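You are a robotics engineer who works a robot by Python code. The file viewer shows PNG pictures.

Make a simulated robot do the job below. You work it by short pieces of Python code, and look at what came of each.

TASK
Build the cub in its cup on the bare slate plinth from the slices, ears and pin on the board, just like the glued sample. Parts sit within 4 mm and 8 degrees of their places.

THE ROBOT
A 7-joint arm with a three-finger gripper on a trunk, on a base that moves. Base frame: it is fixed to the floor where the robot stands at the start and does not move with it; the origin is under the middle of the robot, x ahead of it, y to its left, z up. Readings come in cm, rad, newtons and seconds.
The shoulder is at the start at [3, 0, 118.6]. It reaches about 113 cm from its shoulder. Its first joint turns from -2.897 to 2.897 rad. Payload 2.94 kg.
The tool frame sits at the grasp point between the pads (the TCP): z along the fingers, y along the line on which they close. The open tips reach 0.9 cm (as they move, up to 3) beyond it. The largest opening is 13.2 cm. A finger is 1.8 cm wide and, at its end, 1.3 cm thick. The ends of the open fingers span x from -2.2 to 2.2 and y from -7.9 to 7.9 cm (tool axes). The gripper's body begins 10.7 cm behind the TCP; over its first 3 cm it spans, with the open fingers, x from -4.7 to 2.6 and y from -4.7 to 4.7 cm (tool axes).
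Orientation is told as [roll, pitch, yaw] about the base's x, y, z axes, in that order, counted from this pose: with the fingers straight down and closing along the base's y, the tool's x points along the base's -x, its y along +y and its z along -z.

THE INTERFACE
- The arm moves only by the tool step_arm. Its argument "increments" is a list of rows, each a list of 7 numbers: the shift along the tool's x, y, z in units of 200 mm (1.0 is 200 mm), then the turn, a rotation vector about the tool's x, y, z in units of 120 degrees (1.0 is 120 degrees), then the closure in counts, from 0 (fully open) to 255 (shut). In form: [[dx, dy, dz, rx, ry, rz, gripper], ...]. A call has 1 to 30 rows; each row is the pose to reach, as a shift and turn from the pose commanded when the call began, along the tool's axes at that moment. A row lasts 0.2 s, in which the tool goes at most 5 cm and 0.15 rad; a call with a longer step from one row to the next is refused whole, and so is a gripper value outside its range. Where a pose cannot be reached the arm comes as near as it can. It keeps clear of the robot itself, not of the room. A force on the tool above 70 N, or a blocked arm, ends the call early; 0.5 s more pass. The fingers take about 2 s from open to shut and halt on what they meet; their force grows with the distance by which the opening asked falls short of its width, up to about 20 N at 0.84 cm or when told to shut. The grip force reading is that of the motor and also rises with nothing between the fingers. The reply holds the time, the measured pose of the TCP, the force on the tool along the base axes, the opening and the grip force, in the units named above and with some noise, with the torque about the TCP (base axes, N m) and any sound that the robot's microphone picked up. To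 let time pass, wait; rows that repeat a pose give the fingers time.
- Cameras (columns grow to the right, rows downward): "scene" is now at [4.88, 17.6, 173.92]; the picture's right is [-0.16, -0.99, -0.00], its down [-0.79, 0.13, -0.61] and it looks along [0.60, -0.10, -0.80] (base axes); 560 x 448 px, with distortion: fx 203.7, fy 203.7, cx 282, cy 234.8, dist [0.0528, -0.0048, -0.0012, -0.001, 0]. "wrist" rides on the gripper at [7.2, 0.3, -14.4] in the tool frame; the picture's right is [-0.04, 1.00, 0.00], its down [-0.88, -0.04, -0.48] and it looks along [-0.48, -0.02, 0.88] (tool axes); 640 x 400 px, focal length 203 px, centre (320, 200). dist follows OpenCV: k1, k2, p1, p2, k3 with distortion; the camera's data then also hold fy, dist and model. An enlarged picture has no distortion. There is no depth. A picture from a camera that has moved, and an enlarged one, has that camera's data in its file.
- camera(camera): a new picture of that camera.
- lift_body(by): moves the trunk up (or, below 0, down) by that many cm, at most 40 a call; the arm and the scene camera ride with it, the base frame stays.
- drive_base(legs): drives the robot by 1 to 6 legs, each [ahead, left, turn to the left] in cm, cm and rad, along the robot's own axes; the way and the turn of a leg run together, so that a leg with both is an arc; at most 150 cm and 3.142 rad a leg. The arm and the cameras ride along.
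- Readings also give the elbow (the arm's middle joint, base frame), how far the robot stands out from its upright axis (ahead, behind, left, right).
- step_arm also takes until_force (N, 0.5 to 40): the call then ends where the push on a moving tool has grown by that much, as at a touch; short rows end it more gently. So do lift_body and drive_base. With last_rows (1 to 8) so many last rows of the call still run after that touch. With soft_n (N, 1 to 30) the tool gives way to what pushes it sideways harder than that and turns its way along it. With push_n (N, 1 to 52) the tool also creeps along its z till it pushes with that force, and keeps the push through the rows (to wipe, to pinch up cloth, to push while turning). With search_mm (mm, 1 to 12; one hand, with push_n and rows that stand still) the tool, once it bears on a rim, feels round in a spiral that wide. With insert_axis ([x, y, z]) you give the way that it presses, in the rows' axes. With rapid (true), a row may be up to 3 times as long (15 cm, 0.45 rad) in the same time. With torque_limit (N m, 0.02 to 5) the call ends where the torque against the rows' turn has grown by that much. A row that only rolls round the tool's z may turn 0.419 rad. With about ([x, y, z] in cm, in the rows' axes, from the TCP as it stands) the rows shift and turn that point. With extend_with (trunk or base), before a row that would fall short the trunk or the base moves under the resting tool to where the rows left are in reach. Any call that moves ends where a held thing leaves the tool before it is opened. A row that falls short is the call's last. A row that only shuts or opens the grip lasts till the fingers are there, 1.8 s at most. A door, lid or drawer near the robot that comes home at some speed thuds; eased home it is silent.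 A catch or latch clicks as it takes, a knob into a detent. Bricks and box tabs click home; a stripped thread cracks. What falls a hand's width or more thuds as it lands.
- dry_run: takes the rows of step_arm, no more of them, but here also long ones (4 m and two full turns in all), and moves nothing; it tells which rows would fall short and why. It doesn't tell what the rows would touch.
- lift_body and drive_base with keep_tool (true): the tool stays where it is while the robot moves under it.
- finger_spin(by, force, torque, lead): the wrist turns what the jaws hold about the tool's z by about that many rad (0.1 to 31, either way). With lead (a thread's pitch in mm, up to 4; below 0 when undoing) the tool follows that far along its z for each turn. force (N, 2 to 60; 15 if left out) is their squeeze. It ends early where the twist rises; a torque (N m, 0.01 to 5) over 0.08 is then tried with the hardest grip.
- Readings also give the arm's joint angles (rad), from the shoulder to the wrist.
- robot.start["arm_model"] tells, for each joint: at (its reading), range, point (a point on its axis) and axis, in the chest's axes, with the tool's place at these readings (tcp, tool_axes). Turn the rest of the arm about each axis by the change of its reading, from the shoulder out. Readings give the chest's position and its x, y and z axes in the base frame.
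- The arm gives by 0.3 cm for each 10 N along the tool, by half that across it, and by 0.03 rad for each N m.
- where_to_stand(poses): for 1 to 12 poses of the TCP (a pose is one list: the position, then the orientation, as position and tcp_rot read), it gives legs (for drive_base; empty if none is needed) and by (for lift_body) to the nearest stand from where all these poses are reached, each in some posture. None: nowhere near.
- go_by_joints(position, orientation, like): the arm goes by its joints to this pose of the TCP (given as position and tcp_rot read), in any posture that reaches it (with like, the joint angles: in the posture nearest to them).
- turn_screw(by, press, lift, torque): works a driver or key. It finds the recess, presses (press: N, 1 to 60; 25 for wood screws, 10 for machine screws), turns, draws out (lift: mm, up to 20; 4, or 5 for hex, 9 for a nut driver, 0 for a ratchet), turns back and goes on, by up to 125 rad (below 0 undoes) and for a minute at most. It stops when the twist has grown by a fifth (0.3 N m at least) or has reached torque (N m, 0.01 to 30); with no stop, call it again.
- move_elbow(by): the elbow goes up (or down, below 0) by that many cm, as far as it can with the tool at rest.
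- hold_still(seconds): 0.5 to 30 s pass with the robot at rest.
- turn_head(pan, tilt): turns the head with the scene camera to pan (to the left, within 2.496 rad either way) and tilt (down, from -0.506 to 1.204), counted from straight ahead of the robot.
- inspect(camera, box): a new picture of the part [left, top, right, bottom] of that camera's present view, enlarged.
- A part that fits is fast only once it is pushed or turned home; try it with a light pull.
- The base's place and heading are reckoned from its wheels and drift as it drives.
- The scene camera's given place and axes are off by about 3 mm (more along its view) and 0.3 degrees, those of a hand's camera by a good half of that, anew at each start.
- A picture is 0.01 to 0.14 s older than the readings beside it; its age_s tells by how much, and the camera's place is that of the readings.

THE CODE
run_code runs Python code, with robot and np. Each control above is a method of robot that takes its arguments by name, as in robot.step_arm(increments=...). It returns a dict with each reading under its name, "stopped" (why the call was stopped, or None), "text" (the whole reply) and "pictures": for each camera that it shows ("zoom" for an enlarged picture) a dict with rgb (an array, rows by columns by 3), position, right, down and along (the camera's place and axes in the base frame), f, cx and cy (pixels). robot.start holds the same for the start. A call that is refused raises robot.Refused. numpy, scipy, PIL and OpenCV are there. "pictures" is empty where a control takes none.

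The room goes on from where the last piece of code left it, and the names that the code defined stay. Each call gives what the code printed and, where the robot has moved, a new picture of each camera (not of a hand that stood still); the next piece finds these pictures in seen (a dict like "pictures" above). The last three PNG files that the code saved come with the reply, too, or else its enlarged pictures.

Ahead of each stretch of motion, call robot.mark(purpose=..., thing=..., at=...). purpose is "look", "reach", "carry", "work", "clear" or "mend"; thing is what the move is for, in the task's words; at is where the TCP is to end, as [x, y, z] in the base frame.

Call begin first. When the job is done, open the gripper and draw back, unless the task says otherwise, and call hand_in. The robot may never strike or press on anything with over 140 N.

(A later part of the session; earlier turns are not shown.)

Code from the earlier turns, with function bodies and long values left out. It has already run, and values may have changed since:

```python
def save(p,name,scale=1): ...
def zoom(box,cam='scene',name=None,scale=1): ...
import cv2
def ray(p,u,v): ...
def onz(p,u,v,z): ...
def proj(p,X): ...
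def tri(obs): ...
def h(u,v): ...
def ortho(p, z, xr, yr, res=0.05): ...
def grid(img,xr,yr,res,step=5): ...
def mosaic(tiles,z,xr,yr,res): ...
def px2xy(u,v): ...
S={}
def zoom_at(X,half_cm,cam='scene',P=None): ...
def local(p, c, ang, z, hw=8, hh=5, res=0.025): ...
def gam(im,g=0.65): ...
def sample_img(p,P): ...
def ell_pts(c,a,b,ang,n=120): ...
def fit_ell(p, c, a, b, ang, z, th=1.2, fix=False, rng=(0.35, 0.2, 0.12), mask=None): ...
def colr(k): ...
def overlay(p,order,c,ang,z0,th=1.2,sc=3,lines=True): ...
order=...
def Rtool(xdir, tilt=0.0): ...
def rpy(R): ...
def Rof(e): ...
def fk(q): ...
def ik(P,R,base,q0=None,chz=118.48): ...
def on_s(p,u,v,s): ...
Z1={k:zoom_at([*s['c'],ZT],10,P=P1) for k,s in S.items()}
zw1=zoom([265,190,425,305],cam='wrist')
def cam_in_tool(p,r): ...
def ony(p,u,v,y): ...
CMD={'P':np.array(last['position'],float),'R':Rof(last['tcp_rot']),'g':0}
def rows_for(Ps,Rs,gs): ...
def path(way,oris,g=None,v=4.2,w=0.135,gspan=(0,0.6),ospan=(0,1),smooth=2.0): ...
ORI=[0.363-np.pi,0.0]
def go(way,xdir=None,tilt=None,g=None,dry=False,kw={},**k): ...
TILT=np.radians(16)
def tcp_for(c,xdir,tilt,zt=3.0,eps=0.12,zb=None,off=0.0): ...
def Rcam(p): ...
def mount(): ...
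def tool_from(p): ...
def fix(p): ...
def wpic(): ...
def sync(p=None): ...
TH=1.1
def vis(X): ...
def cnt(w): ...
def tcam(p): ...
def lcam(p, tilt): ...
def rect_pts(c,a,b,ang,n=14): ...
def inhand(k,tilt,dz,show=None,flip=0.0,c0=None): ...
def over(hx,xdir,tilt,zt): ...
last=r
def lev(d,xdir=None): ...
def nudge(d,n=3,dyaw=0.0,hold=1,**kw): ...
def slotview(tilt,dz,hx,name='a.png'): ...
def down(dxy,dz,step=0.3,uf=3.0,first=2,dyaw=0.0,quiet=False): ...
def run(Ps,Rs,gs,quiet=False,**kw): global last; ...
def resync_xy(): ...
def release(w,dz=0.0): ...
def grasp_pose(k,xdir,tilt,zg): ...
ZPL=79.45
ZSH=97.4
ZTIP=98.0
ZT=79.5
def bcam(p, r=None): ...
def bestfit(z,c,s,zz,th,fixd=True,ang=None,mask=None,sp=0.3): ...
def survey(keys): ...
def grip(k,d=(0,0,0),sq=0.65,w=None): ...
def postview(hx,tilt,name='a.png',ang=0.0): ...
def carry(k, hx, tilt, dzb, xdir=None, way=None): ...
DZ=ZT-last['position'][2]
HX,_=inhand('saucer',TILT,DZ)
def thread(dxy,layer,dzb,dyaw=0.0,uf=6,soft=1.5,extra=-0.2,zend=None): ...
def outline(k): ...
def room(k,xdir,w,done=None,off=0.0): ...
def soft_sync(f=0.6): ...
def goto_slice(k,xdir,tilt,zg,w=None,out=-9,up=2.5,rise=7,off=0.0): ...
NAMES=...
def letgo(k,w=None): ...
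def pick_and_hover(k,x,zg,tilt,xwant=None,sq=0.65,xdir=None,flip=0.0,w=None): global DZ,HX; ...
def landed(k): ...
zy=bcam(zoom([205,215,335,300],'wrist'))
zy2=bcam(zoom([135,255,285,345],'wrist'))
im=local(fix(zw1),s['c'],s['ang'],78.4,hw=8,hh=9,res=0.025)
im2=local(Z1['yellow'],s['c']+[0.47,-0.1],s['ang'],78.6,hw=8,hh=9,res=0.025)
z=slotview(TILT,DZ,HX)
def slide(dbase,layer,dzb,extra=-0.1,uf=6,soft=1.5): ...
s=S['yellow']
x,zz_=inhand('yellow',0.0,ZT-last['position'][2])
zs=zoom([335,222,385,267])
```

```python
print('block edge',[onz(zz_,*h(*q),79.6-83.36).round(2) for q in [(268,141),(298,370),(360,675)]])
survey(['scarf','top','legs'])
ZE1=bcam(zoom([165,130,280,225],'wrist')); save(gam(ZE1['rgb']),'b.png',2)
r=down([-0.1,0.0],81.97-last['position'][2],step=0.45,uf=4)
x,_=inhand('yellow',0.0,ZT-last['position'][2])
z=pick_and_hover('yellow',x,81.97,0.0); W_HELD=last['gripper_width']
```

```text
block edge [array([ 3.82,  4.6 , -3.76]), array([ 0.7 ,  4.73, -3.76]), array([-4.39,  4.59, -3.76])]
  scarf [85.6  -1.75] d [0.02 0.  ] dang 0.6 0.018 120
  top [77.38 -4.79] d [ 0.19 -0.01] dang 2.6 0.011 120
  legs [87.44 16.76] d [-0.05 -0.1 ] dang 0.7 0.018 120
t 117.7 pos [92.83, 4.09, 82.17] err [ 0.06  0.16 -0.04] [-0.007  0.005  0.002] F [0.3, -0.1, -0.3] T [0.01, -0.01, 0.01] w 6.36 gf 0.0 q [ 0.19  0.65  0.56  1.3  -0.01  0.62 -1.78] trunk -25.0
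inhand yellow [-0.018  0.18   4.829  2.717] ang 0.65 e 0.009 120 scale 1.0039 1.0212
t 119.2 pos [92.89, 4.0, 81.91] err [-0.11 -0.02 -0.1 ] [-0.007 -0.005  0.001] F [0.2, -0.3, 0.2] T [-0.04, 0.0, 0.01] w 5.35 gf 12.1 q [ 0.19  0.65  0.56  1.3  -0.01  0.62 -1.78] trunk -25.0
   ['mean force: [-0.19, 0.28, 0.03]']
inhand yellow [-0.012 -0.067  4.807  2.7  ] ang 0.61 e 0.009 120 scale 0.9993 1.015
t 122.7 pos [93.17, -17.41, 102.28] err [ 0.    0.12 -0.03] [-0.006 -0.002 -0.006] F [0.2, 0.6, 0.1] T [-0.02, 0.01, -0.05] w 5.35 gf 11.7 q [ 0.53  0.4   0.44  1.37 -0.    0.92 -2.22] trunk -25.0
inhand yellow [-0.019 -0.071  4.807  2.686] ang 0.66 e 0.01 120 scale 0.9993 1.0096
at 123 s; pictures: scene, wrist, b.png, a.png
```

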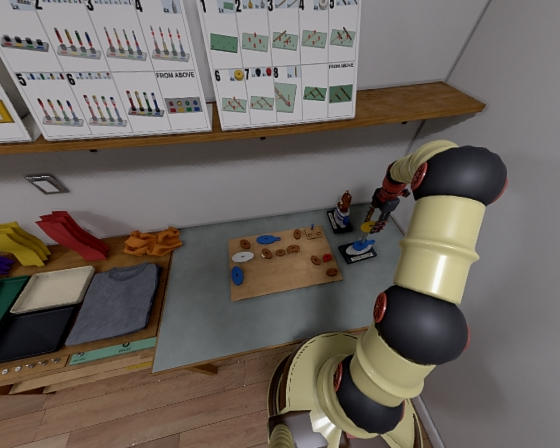

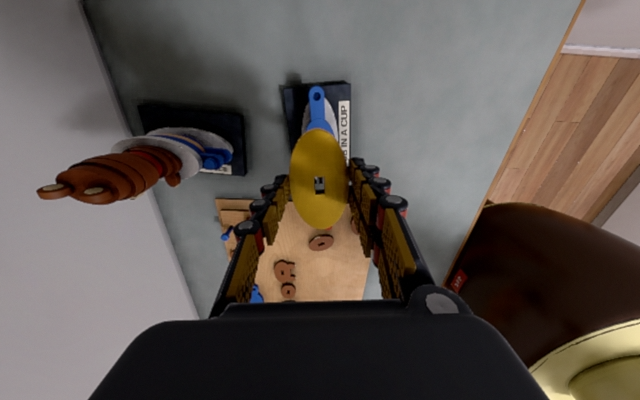

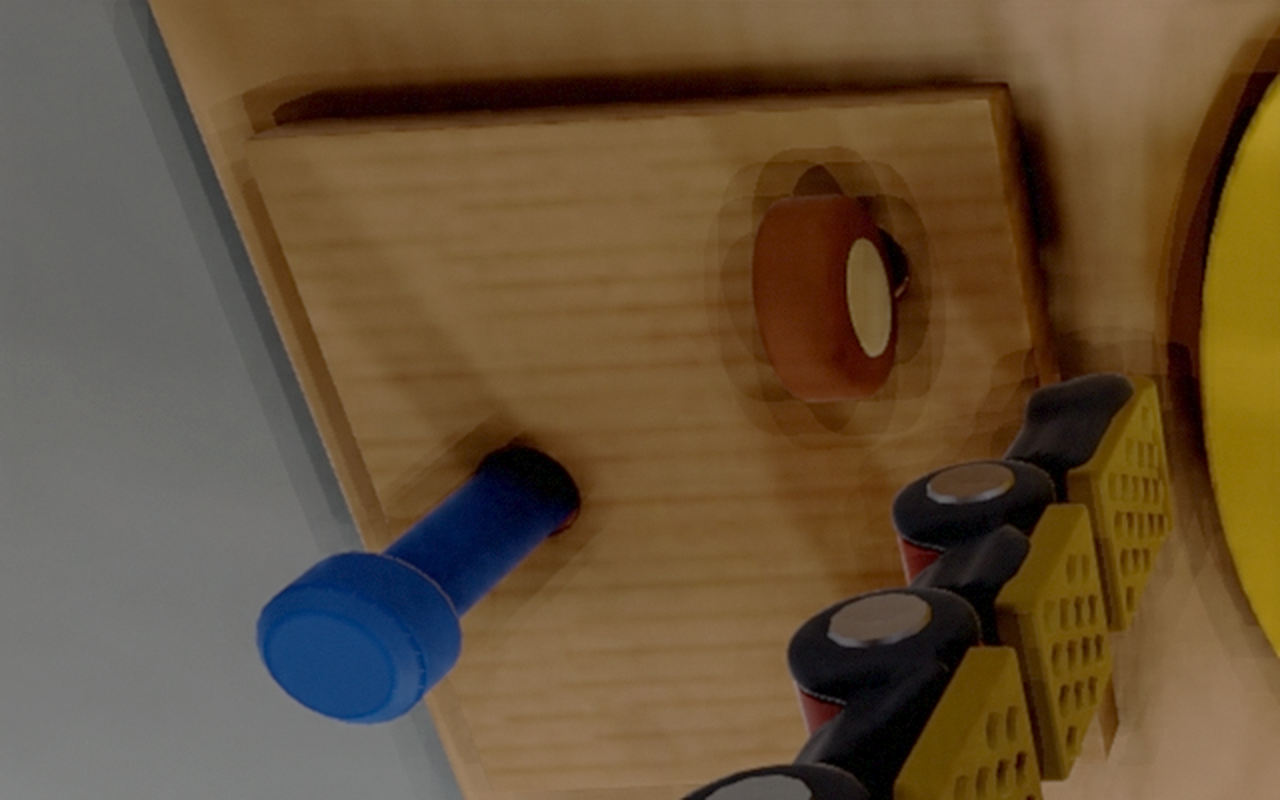

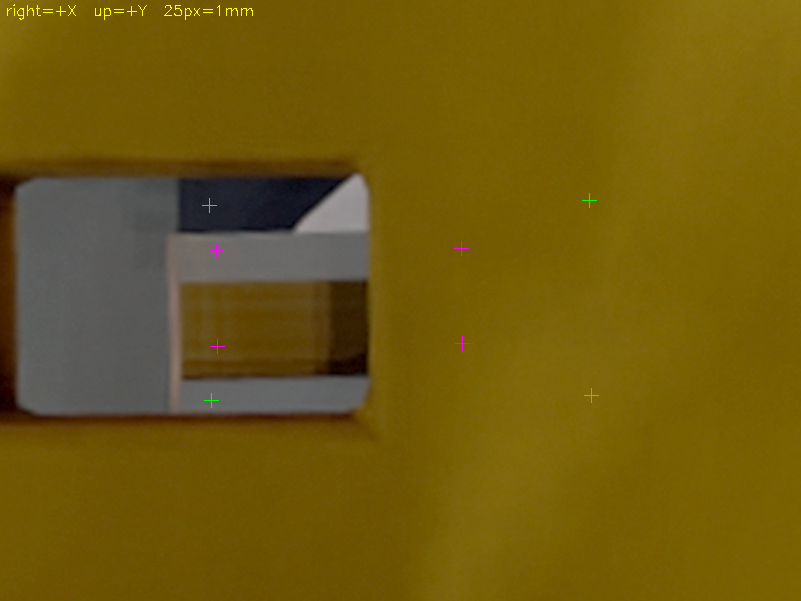

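```python
r=thread([-0.07,-0.1],5,-DZ+TH,dyaw=-0.008,extra=0.0)
def landed(k,tol=0.5):
    u=last['position'][2]+DZ-TH-(ZPL+order.index(k)*TH); ok=-0.3<u<tol and abs(last['gripper_width']-W_HELD)<0.25
    if not ok: print('NOT LANDED',u)
    return ok
if landed('yellow'):
    letgo('yellow',6.9)
    r=goto_slice('blue_l',S['blue_l']['ang']-np.pi,0.0,82.0,w=7.4,out=-9,rise=6)
    x,zz_=inhand('blue_l',0.0,ZT-last['position'][2]); save(gam(zz_['rgb']),'a.png')
    zs=zoom([335,222,385,267]); save(gam(zs['rgb']),'b.png')
```

```text
t 129.5 pos [93.06, -17.35, 88.42] err [ 0.02  0.16 -0.04] [-0.005  0.001 -0.003] F [0.3, -1.5, 0.5] T [-0.04, -0.02, 0.02] w 5.35 gf 11.9 q [ 0.52  0.55  0.53  1.34 -0.01  0.71 -2.2 ] trunk -25.0
   underside at 84.91 layer at 84.95 post by reading [ 92.99 -17.37] by cmd [ 92.97 -17.53]
t 130.5 pos [93.05, -17.33, 88.4] err [ 0.01  0.18 -0.06] [-0.004  0.004 -0.003] F [0.7, -0.2, 0.2] T [-0.01, -0.01, 0.02] w 6.88 gf 0.0 q [ 0.52  0.56  0.53  1.34 -0.01  0.71 -2.21] trunk -25.0
   ['mean force: [0.21, -0.37, -0.15]']
t 136.0 pos [65.91, 41.81, 81.77] err [ 0.09  0.23 -0.23] [-0.003 -0.001  0.005] F [0.5, 0.0, 0.3] T [0.02, 0.04, 0.02] w 7.4 gf 0.1 q [-0.57  0.58  0.62  1.38 -0.    0.56  0.42] trunk -25.0
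inhand blue_l [0.197 0.238 5.163 2.797] ang -0.07 e 0.008 120 scale 0.9943 0.9939
at 136 s; pictures: scene, wrist, a.png, b.png
```

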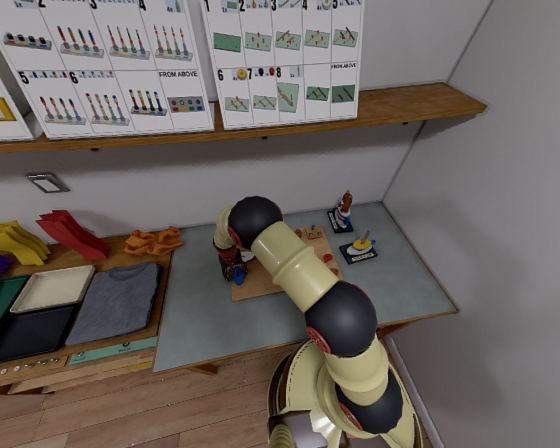

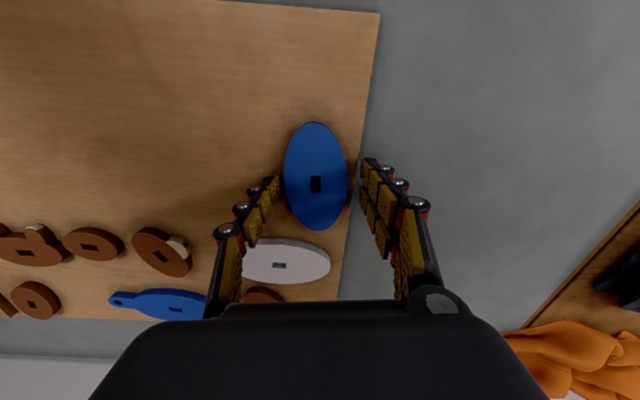

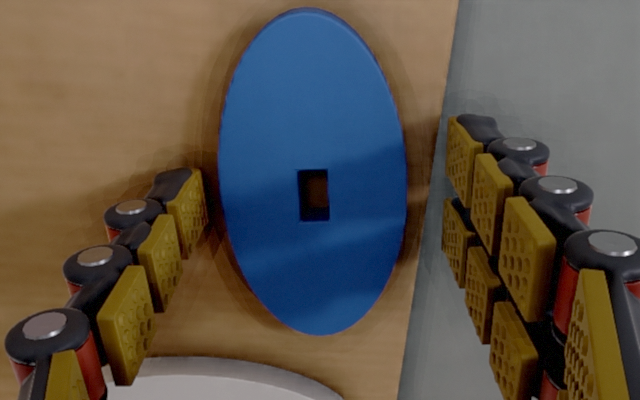

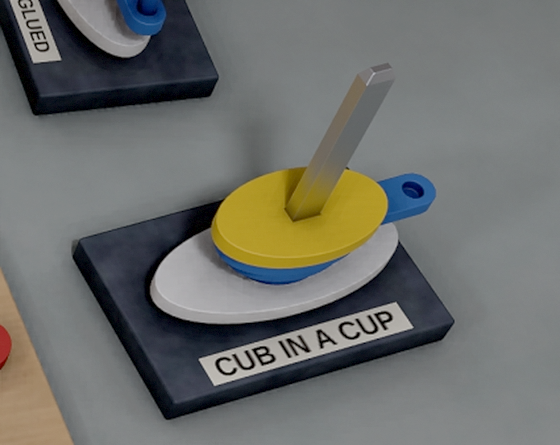

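```python
def postview(hx,tilt,name='a.png',ang=0.0):
    zt_=last['position'][2]; p=lcam(wpic(),tilt); sh=0.0 if tilt else -0.5
    c=np.array(hx[:2]); cc=c+[sh,0]; z=lcam(zoom_at([*cc,ZSH-zt_],1.7,'wrist',p),tilt); res=0.004
    im=np.ascontiguousarray(gam(local(z,cc,0.0,ZSH-zt_,hw=1.6,hh=1.2,res=res)))
    def px(X): return (int(round((X[0]-cc[0]+1.6)/res)),int(round((-(X[1]-cc[1])+1.2)/res)))
    Rz=np.array([[np.cos(hx[4]),-np.sin(hx[4])],[np.sin(hx[4]),np.cos(hx[4])]])
    for a,b,zz,col in ((0.79,0.395,ZSH,(0,255,0)),(0.51,0.193,ZTIP,(255,0,255))):
        for sx in (-1,1):
            for sy in (-1,1):
                X=np.array([*(c+Rz@[sx*a,sy*b]),zz-zt_]); o=z['position']; X=o+(X-o)*(ZSH-zt_-o[2])/(X[2]-o[2])
                cv2.drawMarker(im,px(X),col,0,14,1)
    cv2.putText(im,'right=+X  up=+Y  25px=1mm',(5,15),0,0.5,(255,255,0),1); save(im,name)
    sl=(np.array(last['position'])+lev([hx[0],hx[1],0]))[:2]; d=PREAD-sl
    print('   offset by readings',lev([*d,0],-ORI[0])[:2].round(2)); return z
PREAD=np.array([93.03,-17.43]); POST=np.array([93.05,-17.57]); S['yellow']['b']=2.69
survey(['blue_sh','rim','muzzle','bsmall'])
z=pick_and_hover('blue_l',x,81.95,0.0); W_HELD=last['gripper_width']
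```

```text
blue_sh [90.34 33.02] d [-0.07  0.04] dang -0.3 0.012 120
  rim [76.73 42.06] d [ 0.06 -0.21] dang -0.1 0.01 120
  muzzle [81.32 30.19] d [-0.03  0.06] dang 0.2 0.012 120
  bsmall [83.37 23.25] d [-0.03  0.08] dang 0.1 0.01 120
t 137.7 pos [65.88, 41.41, 81.96] err [ 0.09  0.19 -0.22] [-0.007  0.001 -0.003] F [-0.7, -0.8, 0.8] T [-0.02, -0.02, -0.01] w 5.55 gf 11.9 q [-0.56  0.56  0.62  1.39 -0.    0.56  0.43] trunk -25.0
   ['mean force: [-0.04, 0.34, 0.28]']
inhand blue_l [-0.094 -0.063  5.151  2.789] ang 0.28 e 0.005 120 scale 0.9919 0.9913
t 143.1 pos [93.25, -17.49, 102.39] err [0.1  0.13 0.03] [-0.004  0.003 -0.003] F [0.0, 0.9, -0.7] T [0.02, -0.01, -0.02] w 5.55 gf 11.6 q [ 0.53  0.4   0.45  1.36 -0.    0.93 -2.23] trunk -25.0
inhand blue_l [-0.091 -0.07   5.147  2.761] ang 0.58 e 0.009 120 scale 0.9911 0.9813
   offset by readings [-0.07 -0.1 ]
at 143 s; pictures: scene, wrist, a.png
```

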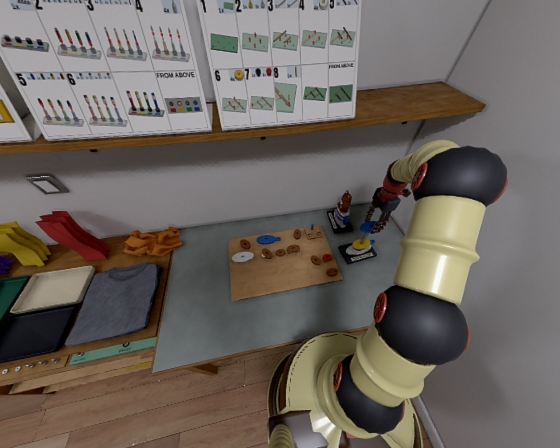

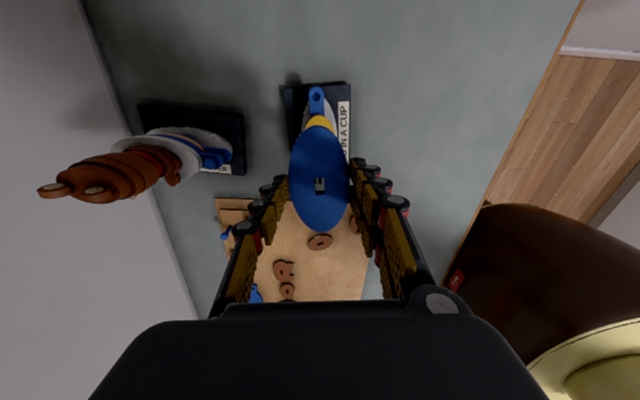

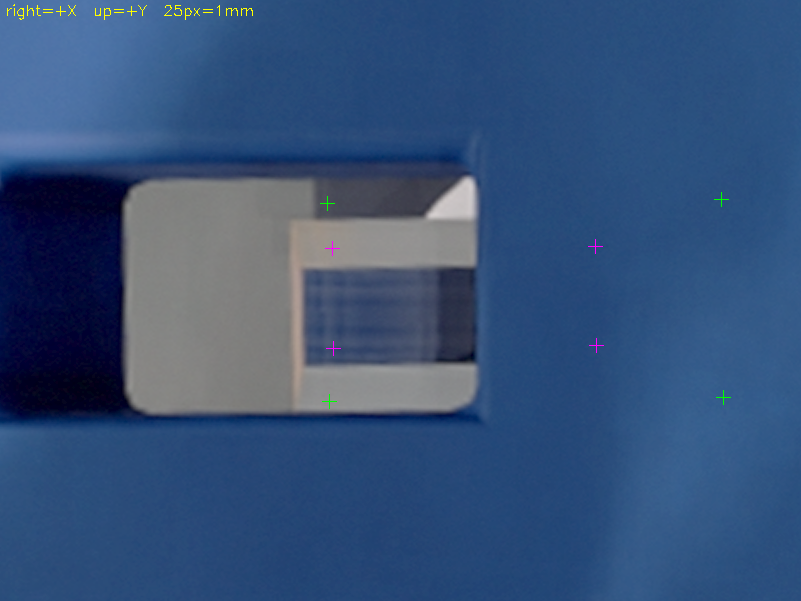

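```python
r=thread([-0.08,-0.08],6,-DZ+TH,dyaw=-0.006,extra=0.0)
if landed('blue_l'):
    letgo('blue_l',7.1)
    r=goto_slice('blue_sh',S['blue_sh']['ang'],0.0,82.15,w=7.4,out=-9,rise=6)
    x,zz_=inhand('blue_sh',0.0,ZT-last['position'][2]); save(gam(zz_['rgb']),'a.png')
    zs=zoom([335,222,385,267]); save(gam(zs['rgb']),'b.png')
```

```text
t 149.3 pos [93.14, -17.43, 89.87] err [0.1  0.16 0.26] [-0.004  0.003  0.003] F [-0.4, -0.1, 0.6] T [0.04, -0.06, 0.01] w 5.55 gf 11.8 q [ 0.53  0.54  0.53  1.34 -0.    0.73 -2.22] trunk -25.0
   underside at 86.31 layer at 86.05 post by reading [ 93.04 -17.38] by cmd [ 92.94 -17.54]
t 150.3 pos [93.09, -17.5, 89.65] err [0.05 0.09 0.04] [-0.004  0.003  0.003] F [-0.2, 0.0, 0.6] T [-0.02, -0.04, 0.01] w 7.11 gf 0.2 q [ 0.53  0.54  0.53  1.34 -0.    0.73 -2.23] trunk -25.0
   ['mean force: [-0.28, -0.18, 0.76]']
t 155.0 pos [90.53, 32.99, 81.99] err [ 0.11  0.01 -0.16] [ 0.001 -0.001 -0.004] F [0.8, -0.3, -0.5] T [0.05, -0.02, 0.02] w 7.35 gf 0.1 q [-0.22  0.85  0.45  1.05  0.    0.78 -1.26] trunk -25.0
inhand blue_sh [-0.071 -0.15   5.493  2.901] ang 0.28 e 0.01 120 scale 0.999 1.0204
at 155 s; pictures: scene, wrist, a.png, b.png
```

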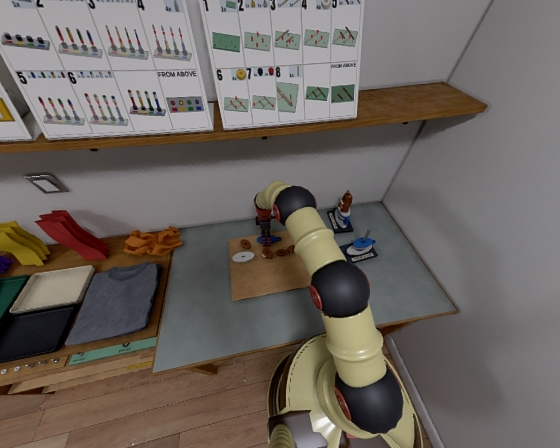

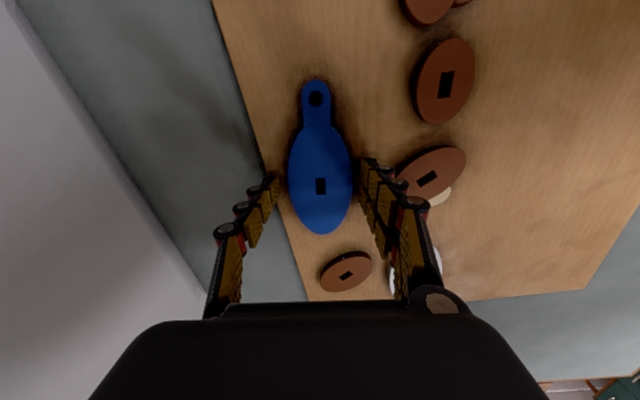

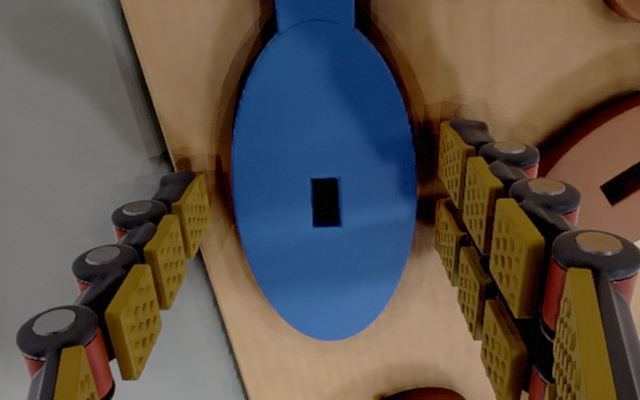

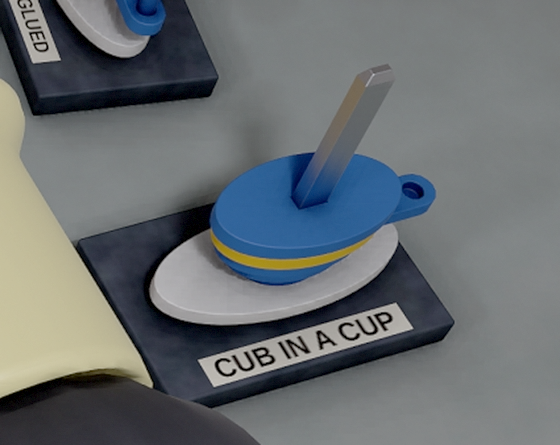

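```python
S['blue_sh']['b']=2.88
survey(['eyes','bsmall'])
ze=zoom_at([*S['eyes']['c'],ZT],4,'wrist',bcam(wpic())); save(gam(ze['rgb']),'c.png')
z=pick_and_hover('blue_sh',x,81.97,0.0,sq=0.8); W_HELD=last['gripper_width']
zh_=zoom([295,72,340,125],'wrist'); save(gam(zh_['rgb']),'b.png',2)
```

```text
eyes [84.94 43.63] d [ 0.03 -0.05] dang -1.7 0.017 120
  bsmall [83.42 23.27] d [0.02 0.11] dang 0.4 0.02 120
t 156.5 pos [90.52, 32.99, 82.0] err [ 0.1   0.01 -0.15] [ 0.001  0.001 -0.002] F [1.0, -0.1, -0.4] T [0.02, 0.03, -0.03] w 5.76 gf 15.7 q [-0.22  0.85  0.45  1.04  0.    0.79 -1.26] trunk -25.0
   ['mean force: [-0.1, -0.04, 0.1]']
inhand blue_sh [-0.064 -0.068  5.517  2.891] ang 0.0 e 0.007 120 scale 1.0034 1.0039
t 161.4 pos [92.93, -17.5, 102.33] err [-0.21  0.09 -0.07] [ 0.     0.    -0.001] F [0.1, 0.0, -0.8] T [0.0, 0.02, -0.01] w 5.76 gf 15.6 q [ 0.53  0.39  0.46  1.37  0.    0.92 -2.24] trunk -25.0
inhand blue_sh [-0.08  -0.066  5.506  2.877] ang 0.22 e 0.012 120 scale 1.0015 0.9991
   offset by readings [0.07 0.19]
at 161 s; pictures: scene, wrist, c.png, a.png, b.png
```

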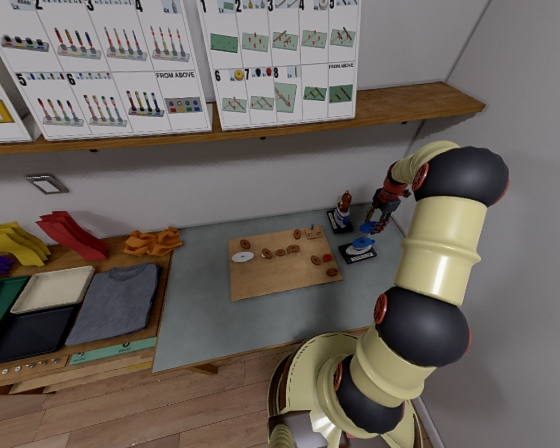

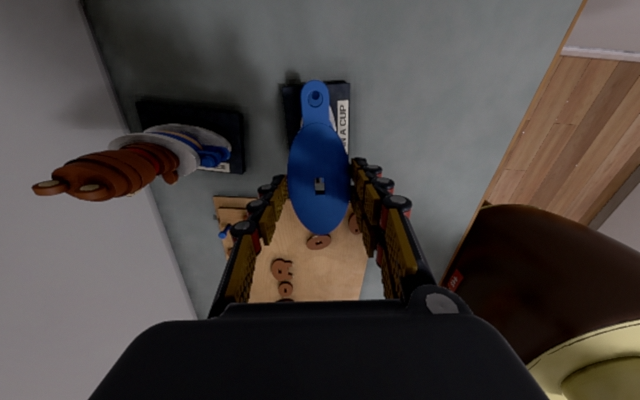

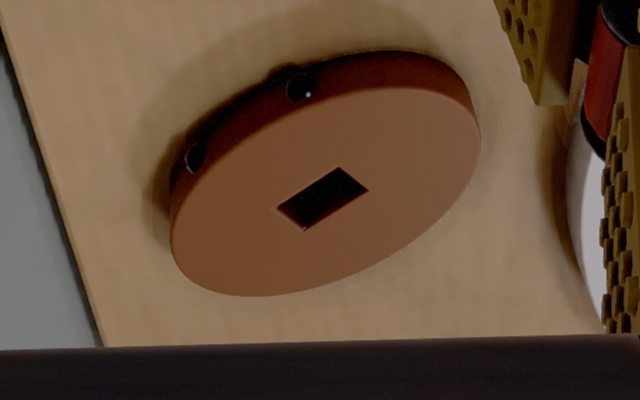

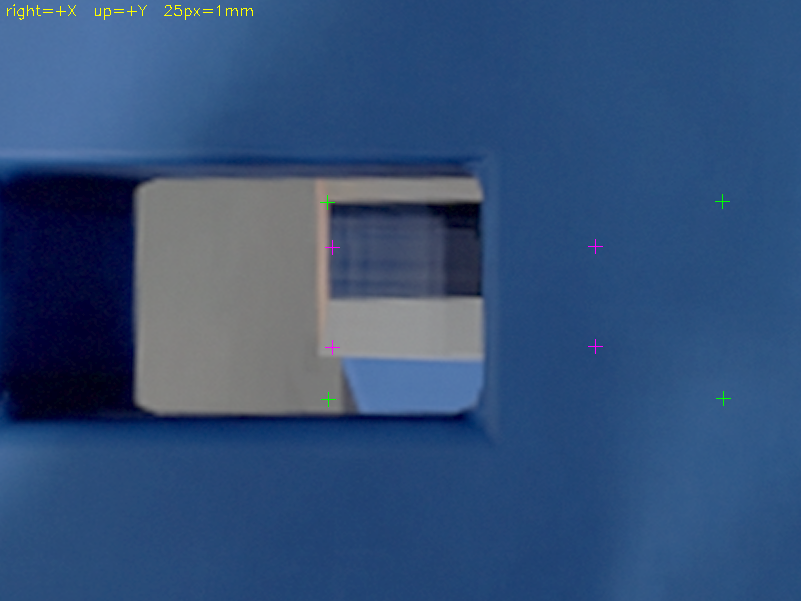

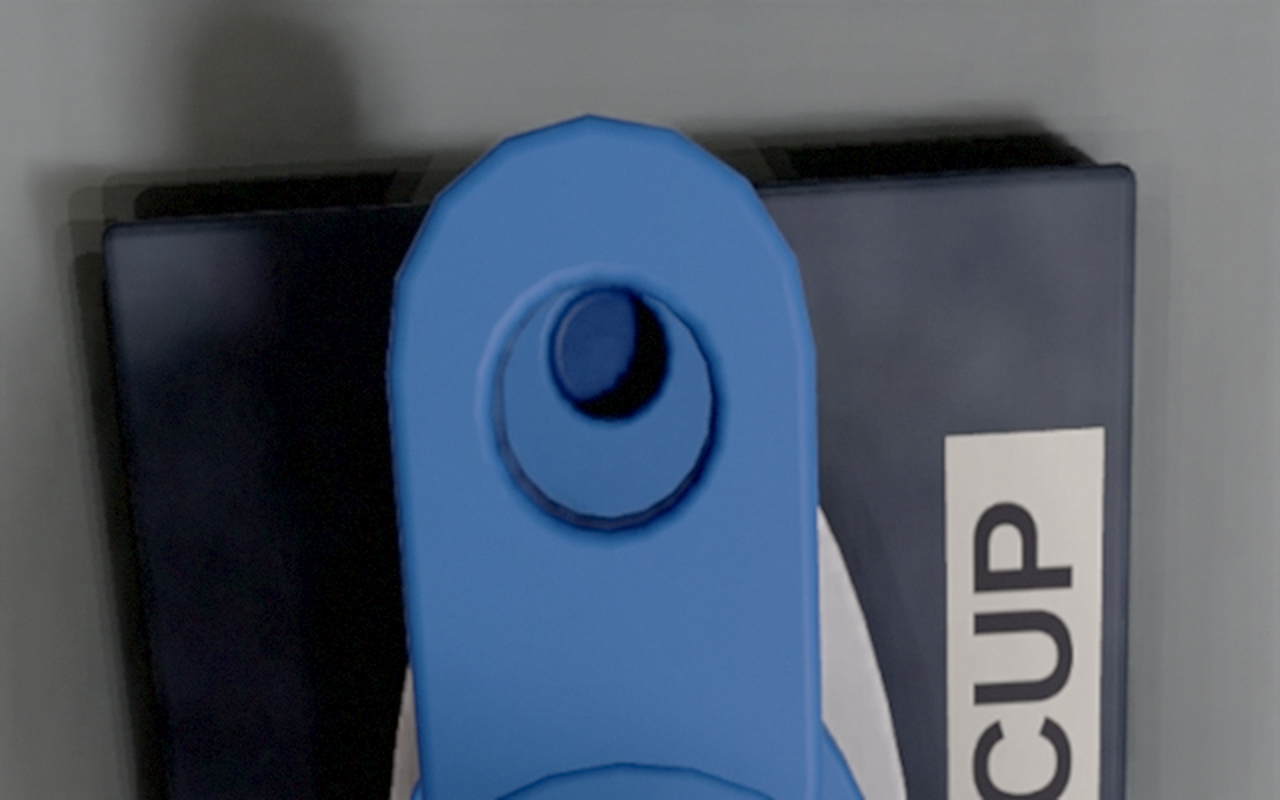

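```python
zl=lcam(zh_,0.0); zt_=last['position'][2]
up=[onz(zl,*h(*q),DZ) for q in [(492,405),(721,405),(605,280),(608,532)]]; lo=[onz(zl,*h(*q),ZPL+5*TH-zt_) for q in [(550,352),(670,352),(610,286),(610,420)]]
print(np.round(up,2),np.mean(up,0),np.round(lo,2),np.mean(lo,0))
U=np.mean(up,0); Lo=np.mean(lo,0)
dy=0.185; dyaw=float((Lo[1]-U[1]-dy)/7.15); print('dyaw',dyaw)
dyaw=float(np.clip(dyaw,-0.025,0.025))
r=thread([0.02,dy-0.01],7,-DZ+TH,dyaw=dyaw,extra=-0.05); print(landed('blue_sh'))
zh_=zoom([295,72,340,125],'wrist'); save(gam(zh_['rgb']),'b.png',2)
```

```text
[[ 7.04  0.47 -2.5 ]
 [ 6.99 -0.65 -2.5 ]
 [ 7.55 -0.11 -2.5 ]
 [ 6.45 -0.07 -2.5 ]] [ 7.00655039 -0.09003659 -2.5       ] [[  7.01   0.74 -17.38]
 [  6.97  -0.36 -17.38]
 [  7.52   0.16 -17.38]
 [  6.43   0.22 -17.38]] [  6.98347929   0.19080539 -17.38      ]
dyaw 0.01340447290627
t 167.1 pos [93.33, -17.5, 90.8] err [0.03 0.03 0.1 ] [ 0.002  0.003 -0.005] F [-1.8, -0.3, 1.1] T [-0.02, 0.03, 0.0] w 5.76 gf 15.3 q [ 0.53  0.52  0.53  1.34  0.    0.75 -2.25] trunk -25.0
   underside at 87.2 layer at 87.15 post by reading [ 93.23 -17.46] by cmd [ 93.21 -17.49]
True
at 167 s; pictures: scene, wrist, b.png
```

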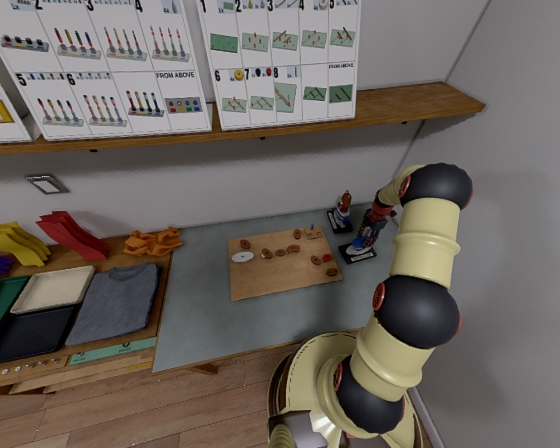

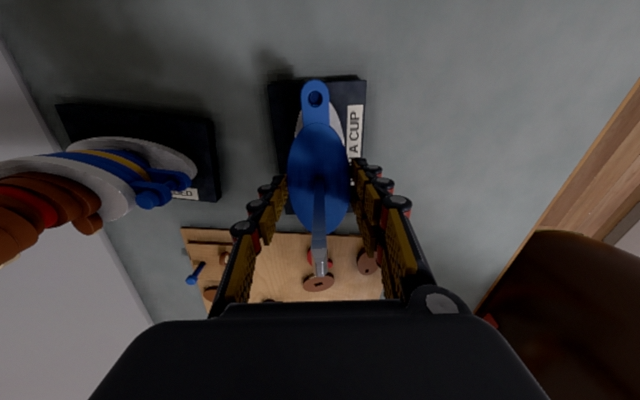

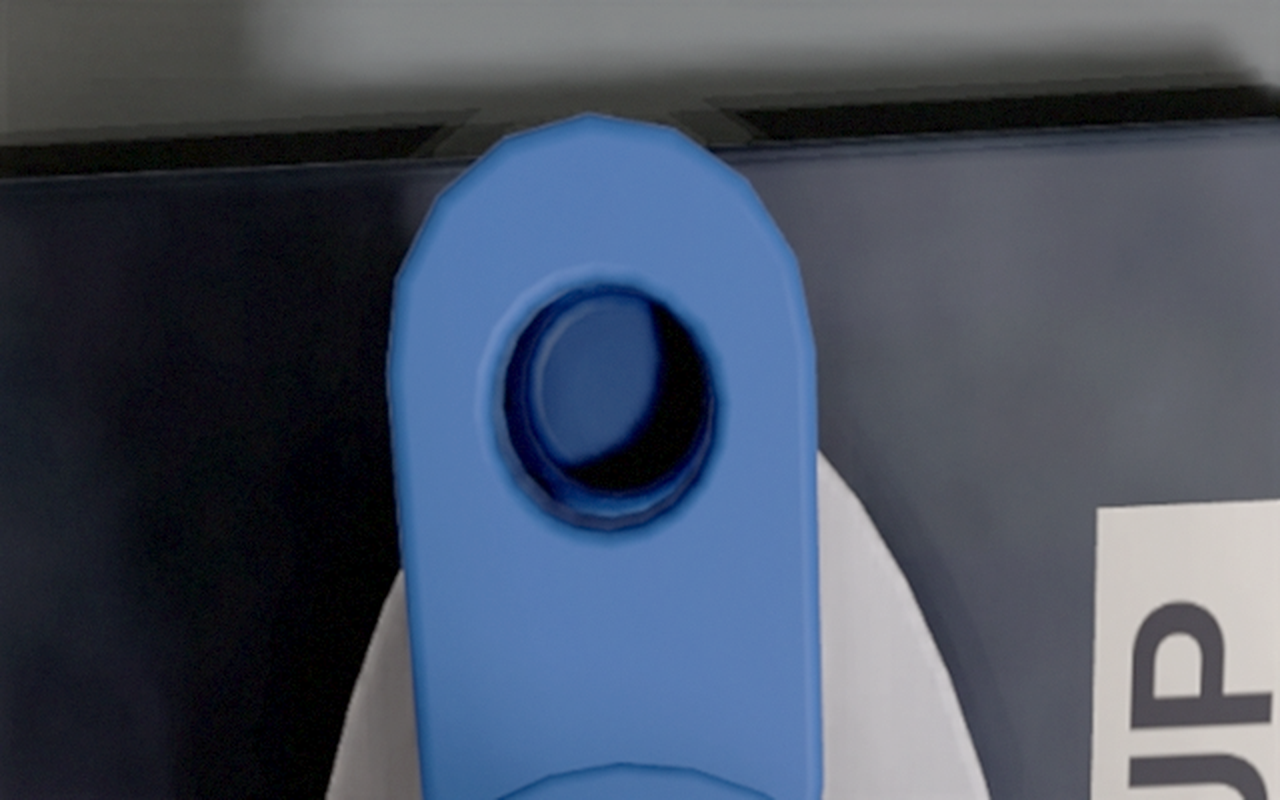

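```python
zy3=bcam(zoom([175,250,235,295],'wrist')); save(gam(zy3['rgb']),'a.png',2)
zs3=zoom([302,218,326,242]); save(gam(zs3['rgb']),'b.png',2)
print('top',tri([(ZE1,*h(336,660)),(zy,*h(124,486)),(zy2,*h(590,150)),(fix(zw1),*h(1056,716))]))
print('hole',tri([(ZE1,*h(528,490)),(zy,*h(211,398)),(zy2,*h(682,61)),(fix(zw1),*h(1021,633))]))
for zz in (83.0,83.5,84): print(zz,onz(ZE1,*h(336,660),zz).round(2),onz(zy,*h(124,486),zz).round(2),onz(fix(zw1),*h(1056,716),zz).round(2))
HOLE=(np.array(last['position'])+lev([U[0],U[1],0]))[:2]; print(HOLE)
```

```text
top (array([102.8257312 ,   8.52910175,  83.18510839]), [0.11123829468770542, 0.06514803109312489, 0.09858316324581874, 0.14670379697366281])
hole (array([102.70266853,   8.32427981,  79.70132634]), [0.2016603367953476, 0.05290592962069452, 0.13133469367899953, 0.21003277885519206])
83.0 [102.81   8.59  83.  ] [102.85   8.59  83.  ] [103.12   8.93  83.  ]
83.5 [102.55   8.18  83.5 ] [102.72   8.2   83.5 ] [102.6    8.42  83.5 ]
84 [102.3    7.78  84.  ] [102.59   7.8   84.  ] [102.07   7.91  84.  ]
[ 96.70246446 -23.64217701]
at 167 s; pictures: a.png, b.png
```

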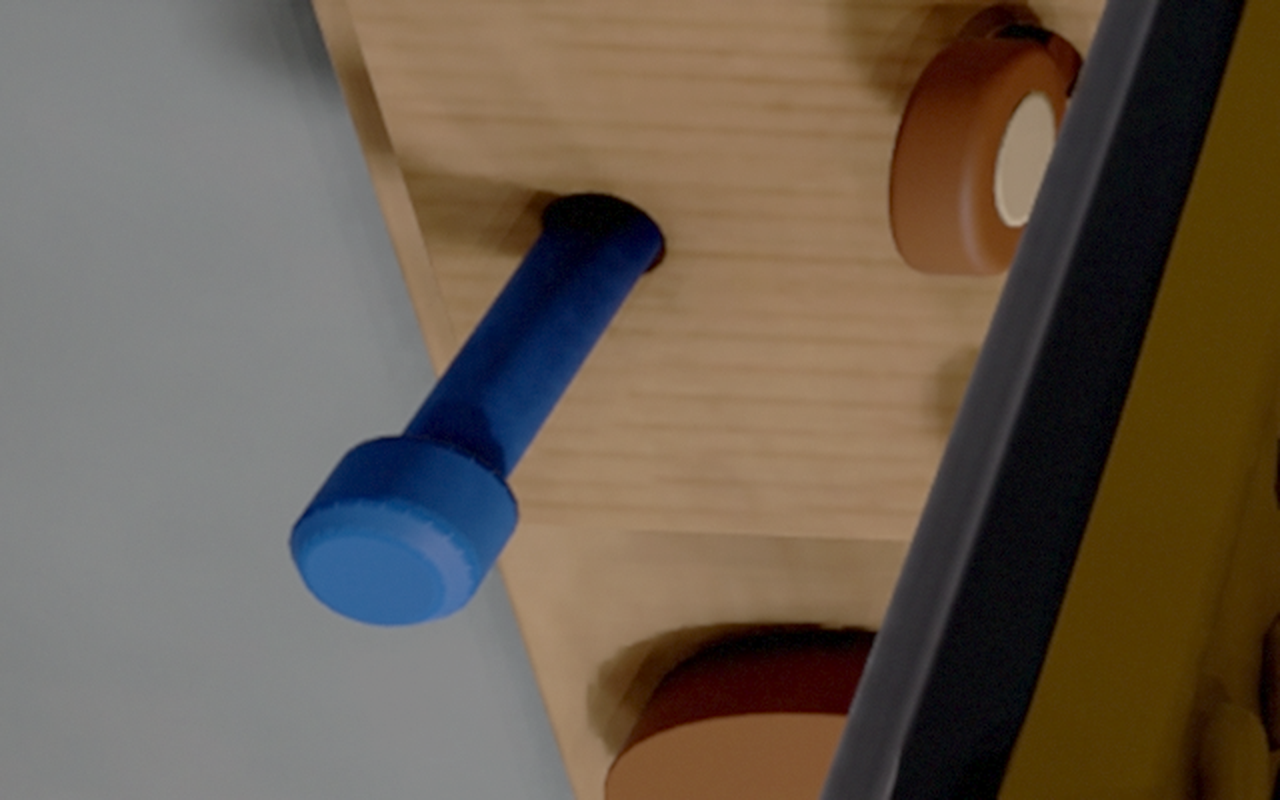

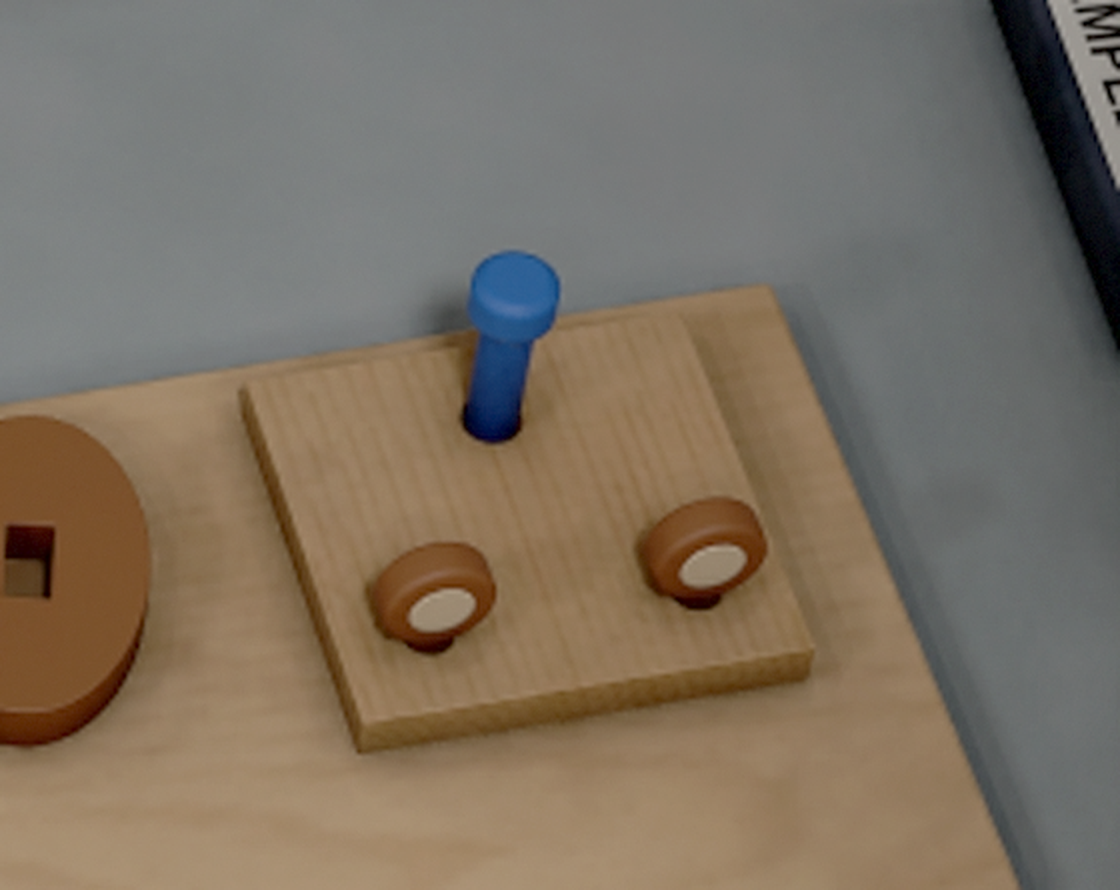

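```python
HOLE_W=onz(bcam(zh_),*h(607,405),last['position'][2]+DZ); print(HOLE_W)
letgo('blue_sh',7.0)
S['pin']=dict(c=np.array([102.8,8.42]),a=0.8,b=0.8,ang=0.0); NAMES['pin']='pin'
r=goto_slice('pin',np.radians(-72),0.0,85.95,w=3.6,out=-9,rise=5)
zl=lcam(zoom_at([0,0,-2.8],2.6,'wrist',lcam(wpic(),0.0)),0.0); save(gam(zl['rgb']),'a.png',2)
zs3=zoom([300,212,330,242]); save(gam(zs3['rgb']),'b.png',2)
```

```text
[ 96.6158847  -23.49450414  88.3       ]
t 168.2 pos [93.21, -17.53, 90.67] err [-0.09 -0.   -0.03] [ 0.003  0.004 -0.005] F [0.1, -1.0, 0.0] T [0.02, 0.01, 0.03] w 6.94 gf 0.1 q [ 0.53  0.52  0.53  1.34  0.    0.74 -2.25] trunk -25.0
   ['mean force: [-0.39, -0.27, 1.27]']
t 171.7 pos [102.68, 8.54, 85.93] err [-0.12  0.12 -0.02] [ 0.003 -0.001 -0.002] F [0.6, -0.5, 1.3] T [0.03, -0.01, 0.01] w 3.67 gf 0.2 q [ 0.16  0.84  0.41  1.    0.    0.87 -1.68] trunk -25.0
at 172 s; pictures: scene, wrist, a.png, b.png
```

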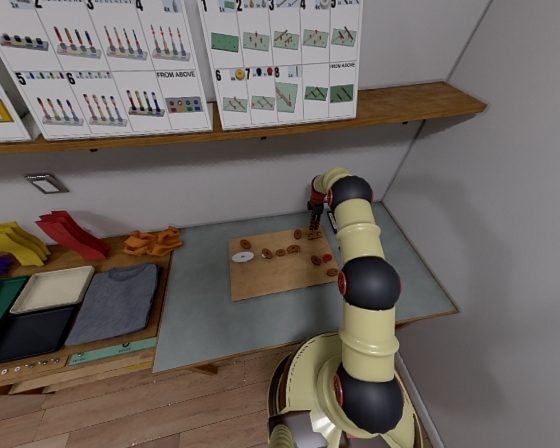

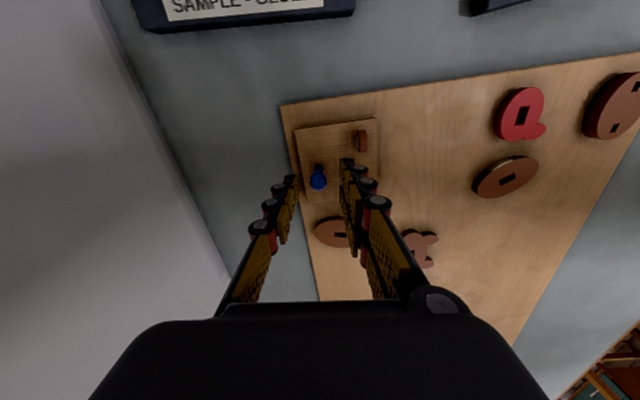

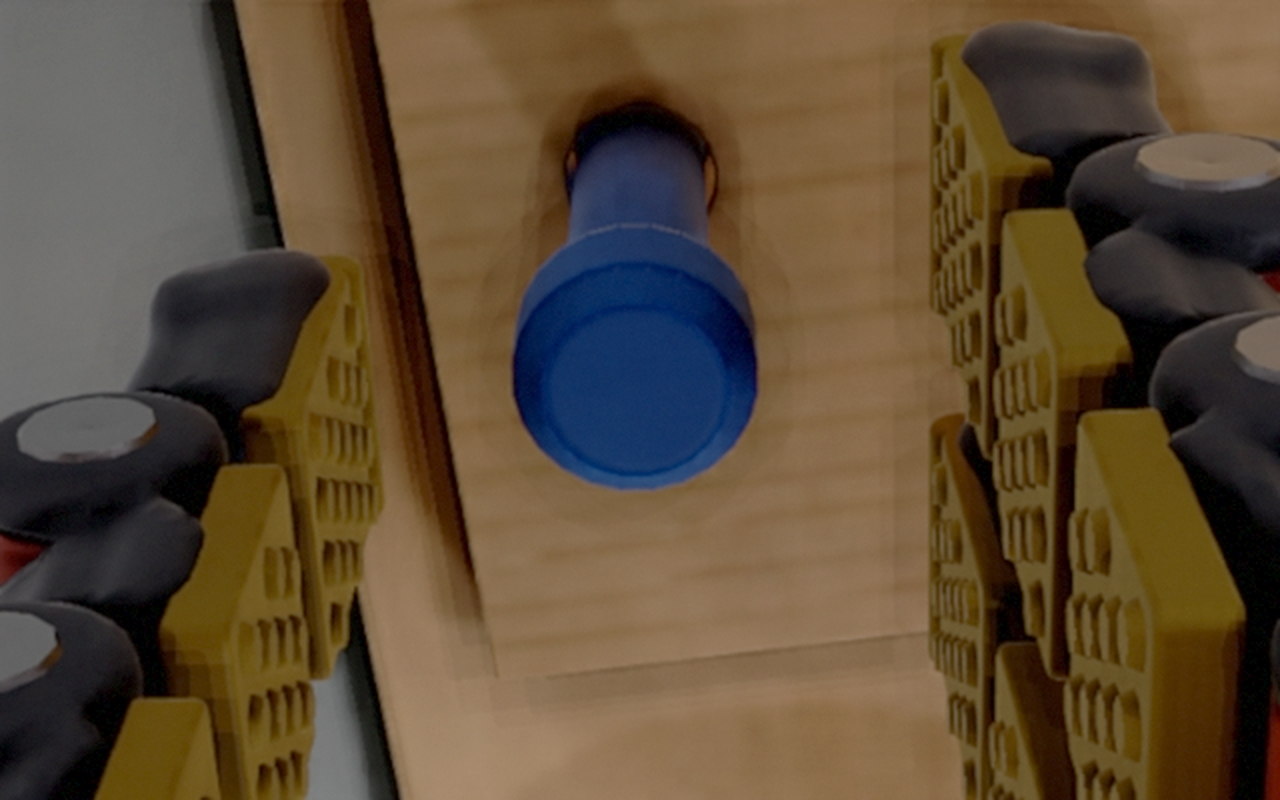

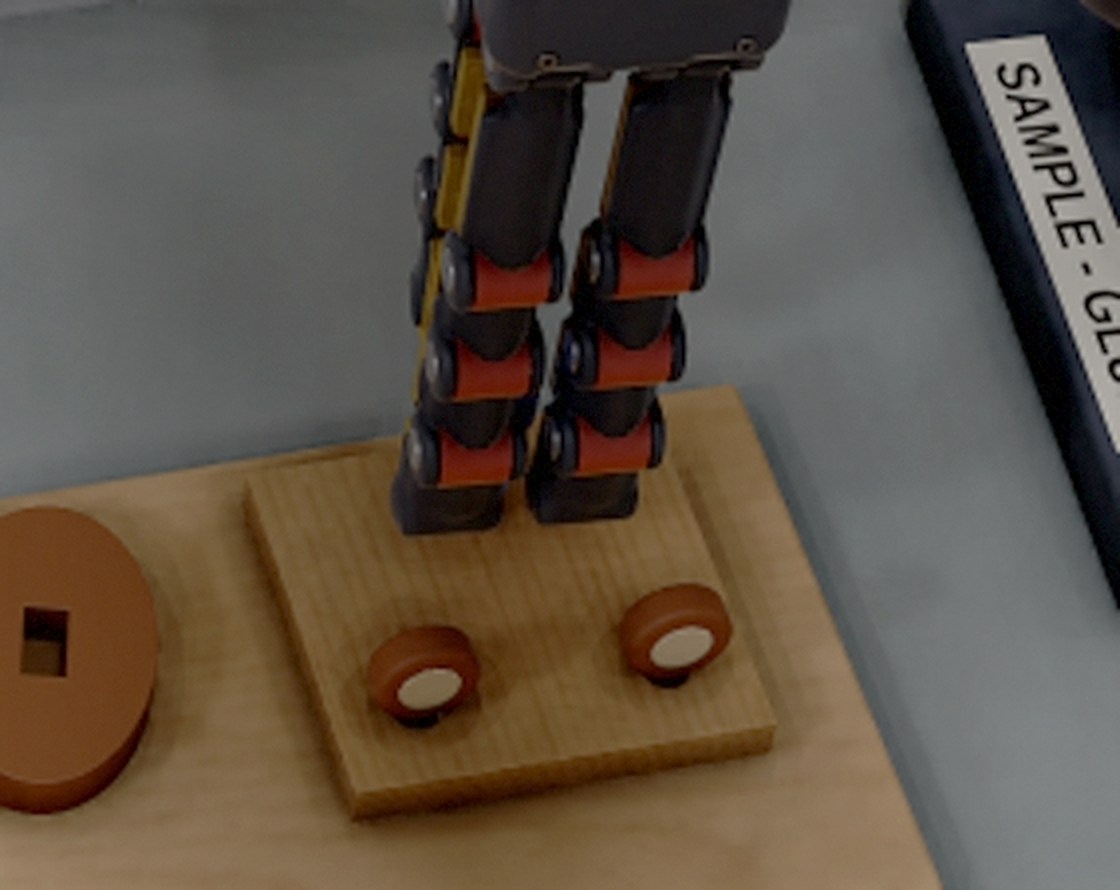

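```python
zb_=bcam(zoom_at([0,0,-2.8],2.6,'wrist',lcam(wpic(),0.0))); zt_=last['position'][2]
print('top',tri([(ZE1,*h(330,662)),(zy3,*h(377,574)),(zb_,*h(636,392))]))
print('hole',tri([(ZE1,*h(528,490)),(zy3,*h(603,238)),(zb_,*h(641,172))]))
for zz in (83.1,83.3,83.5):
    c=onz(zl,*h(636,392),zz-zt_); L_=onz(zl,*h(513,372),zz-0.2-zt_); R_=onz(zl,*h(758,372),zz-0.2-zt_); rad=np.linalg.norm(L_-R_)/2
    hs=[]
    for v in (262,226):
        o,d=ray(zl,*h(637,v)); t=(c[0]+rad-o[0])/d[0]; hs.append(round((o+d*t)[2]+zt_,2))
    print(zz,c.round(2),round(rad,3),hs,'hole',onz(zl,*h(641,172),79.65-zt_).round(2))
print('shaft',np.linalg.norm(onz(zl,*h(570,235),81.8-zt_)-onz(zl,*h(707,235),81.8-zt_)))
survey(['belly','scarf','top'])
```

```text
top (array([102.76861413,   8.47593933,  83.32746821]), [0.09751972799735652, 0.07401392509630056, 0.028671384190104534])
hole (array([102.75267467,   8.39815533,  79.44312167]), [0.12283656183060943, 0.09436162883853524, 0.04922886486583853])
83.1 [ 0.04  0.02 -2.83] 0.807 [np.float64(82.85), np.float64(82.19)] hole [ 0.34  0.   -6.28]
83.3 [ 0.13  0.02 -2.63] 0.798 [np.float64(83.06), np.float64(82.4)] hole [ 0.34  0.   -6.28]
83.5 [ 0.22  0.01 -2.43] 0.788 [np.float64(83.26), np.float64(82.61)] hole [ 0.34  0.   -6.28]
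shaft 0.9366869437863442
  belly [82.53  4.12] d [ 0.05 -0.02] dang -0.6 0.009 120
  scarf [85.64 -1.71] d [0.05 0.05] dang 0.8 0.013 120
  top [77.37 -4.75] d [0.18 0.03] dang 2.9 0.022 120
at 172 s; pictures: 350_zoom.png, 351_zoom.png, 352_zoom.png
```

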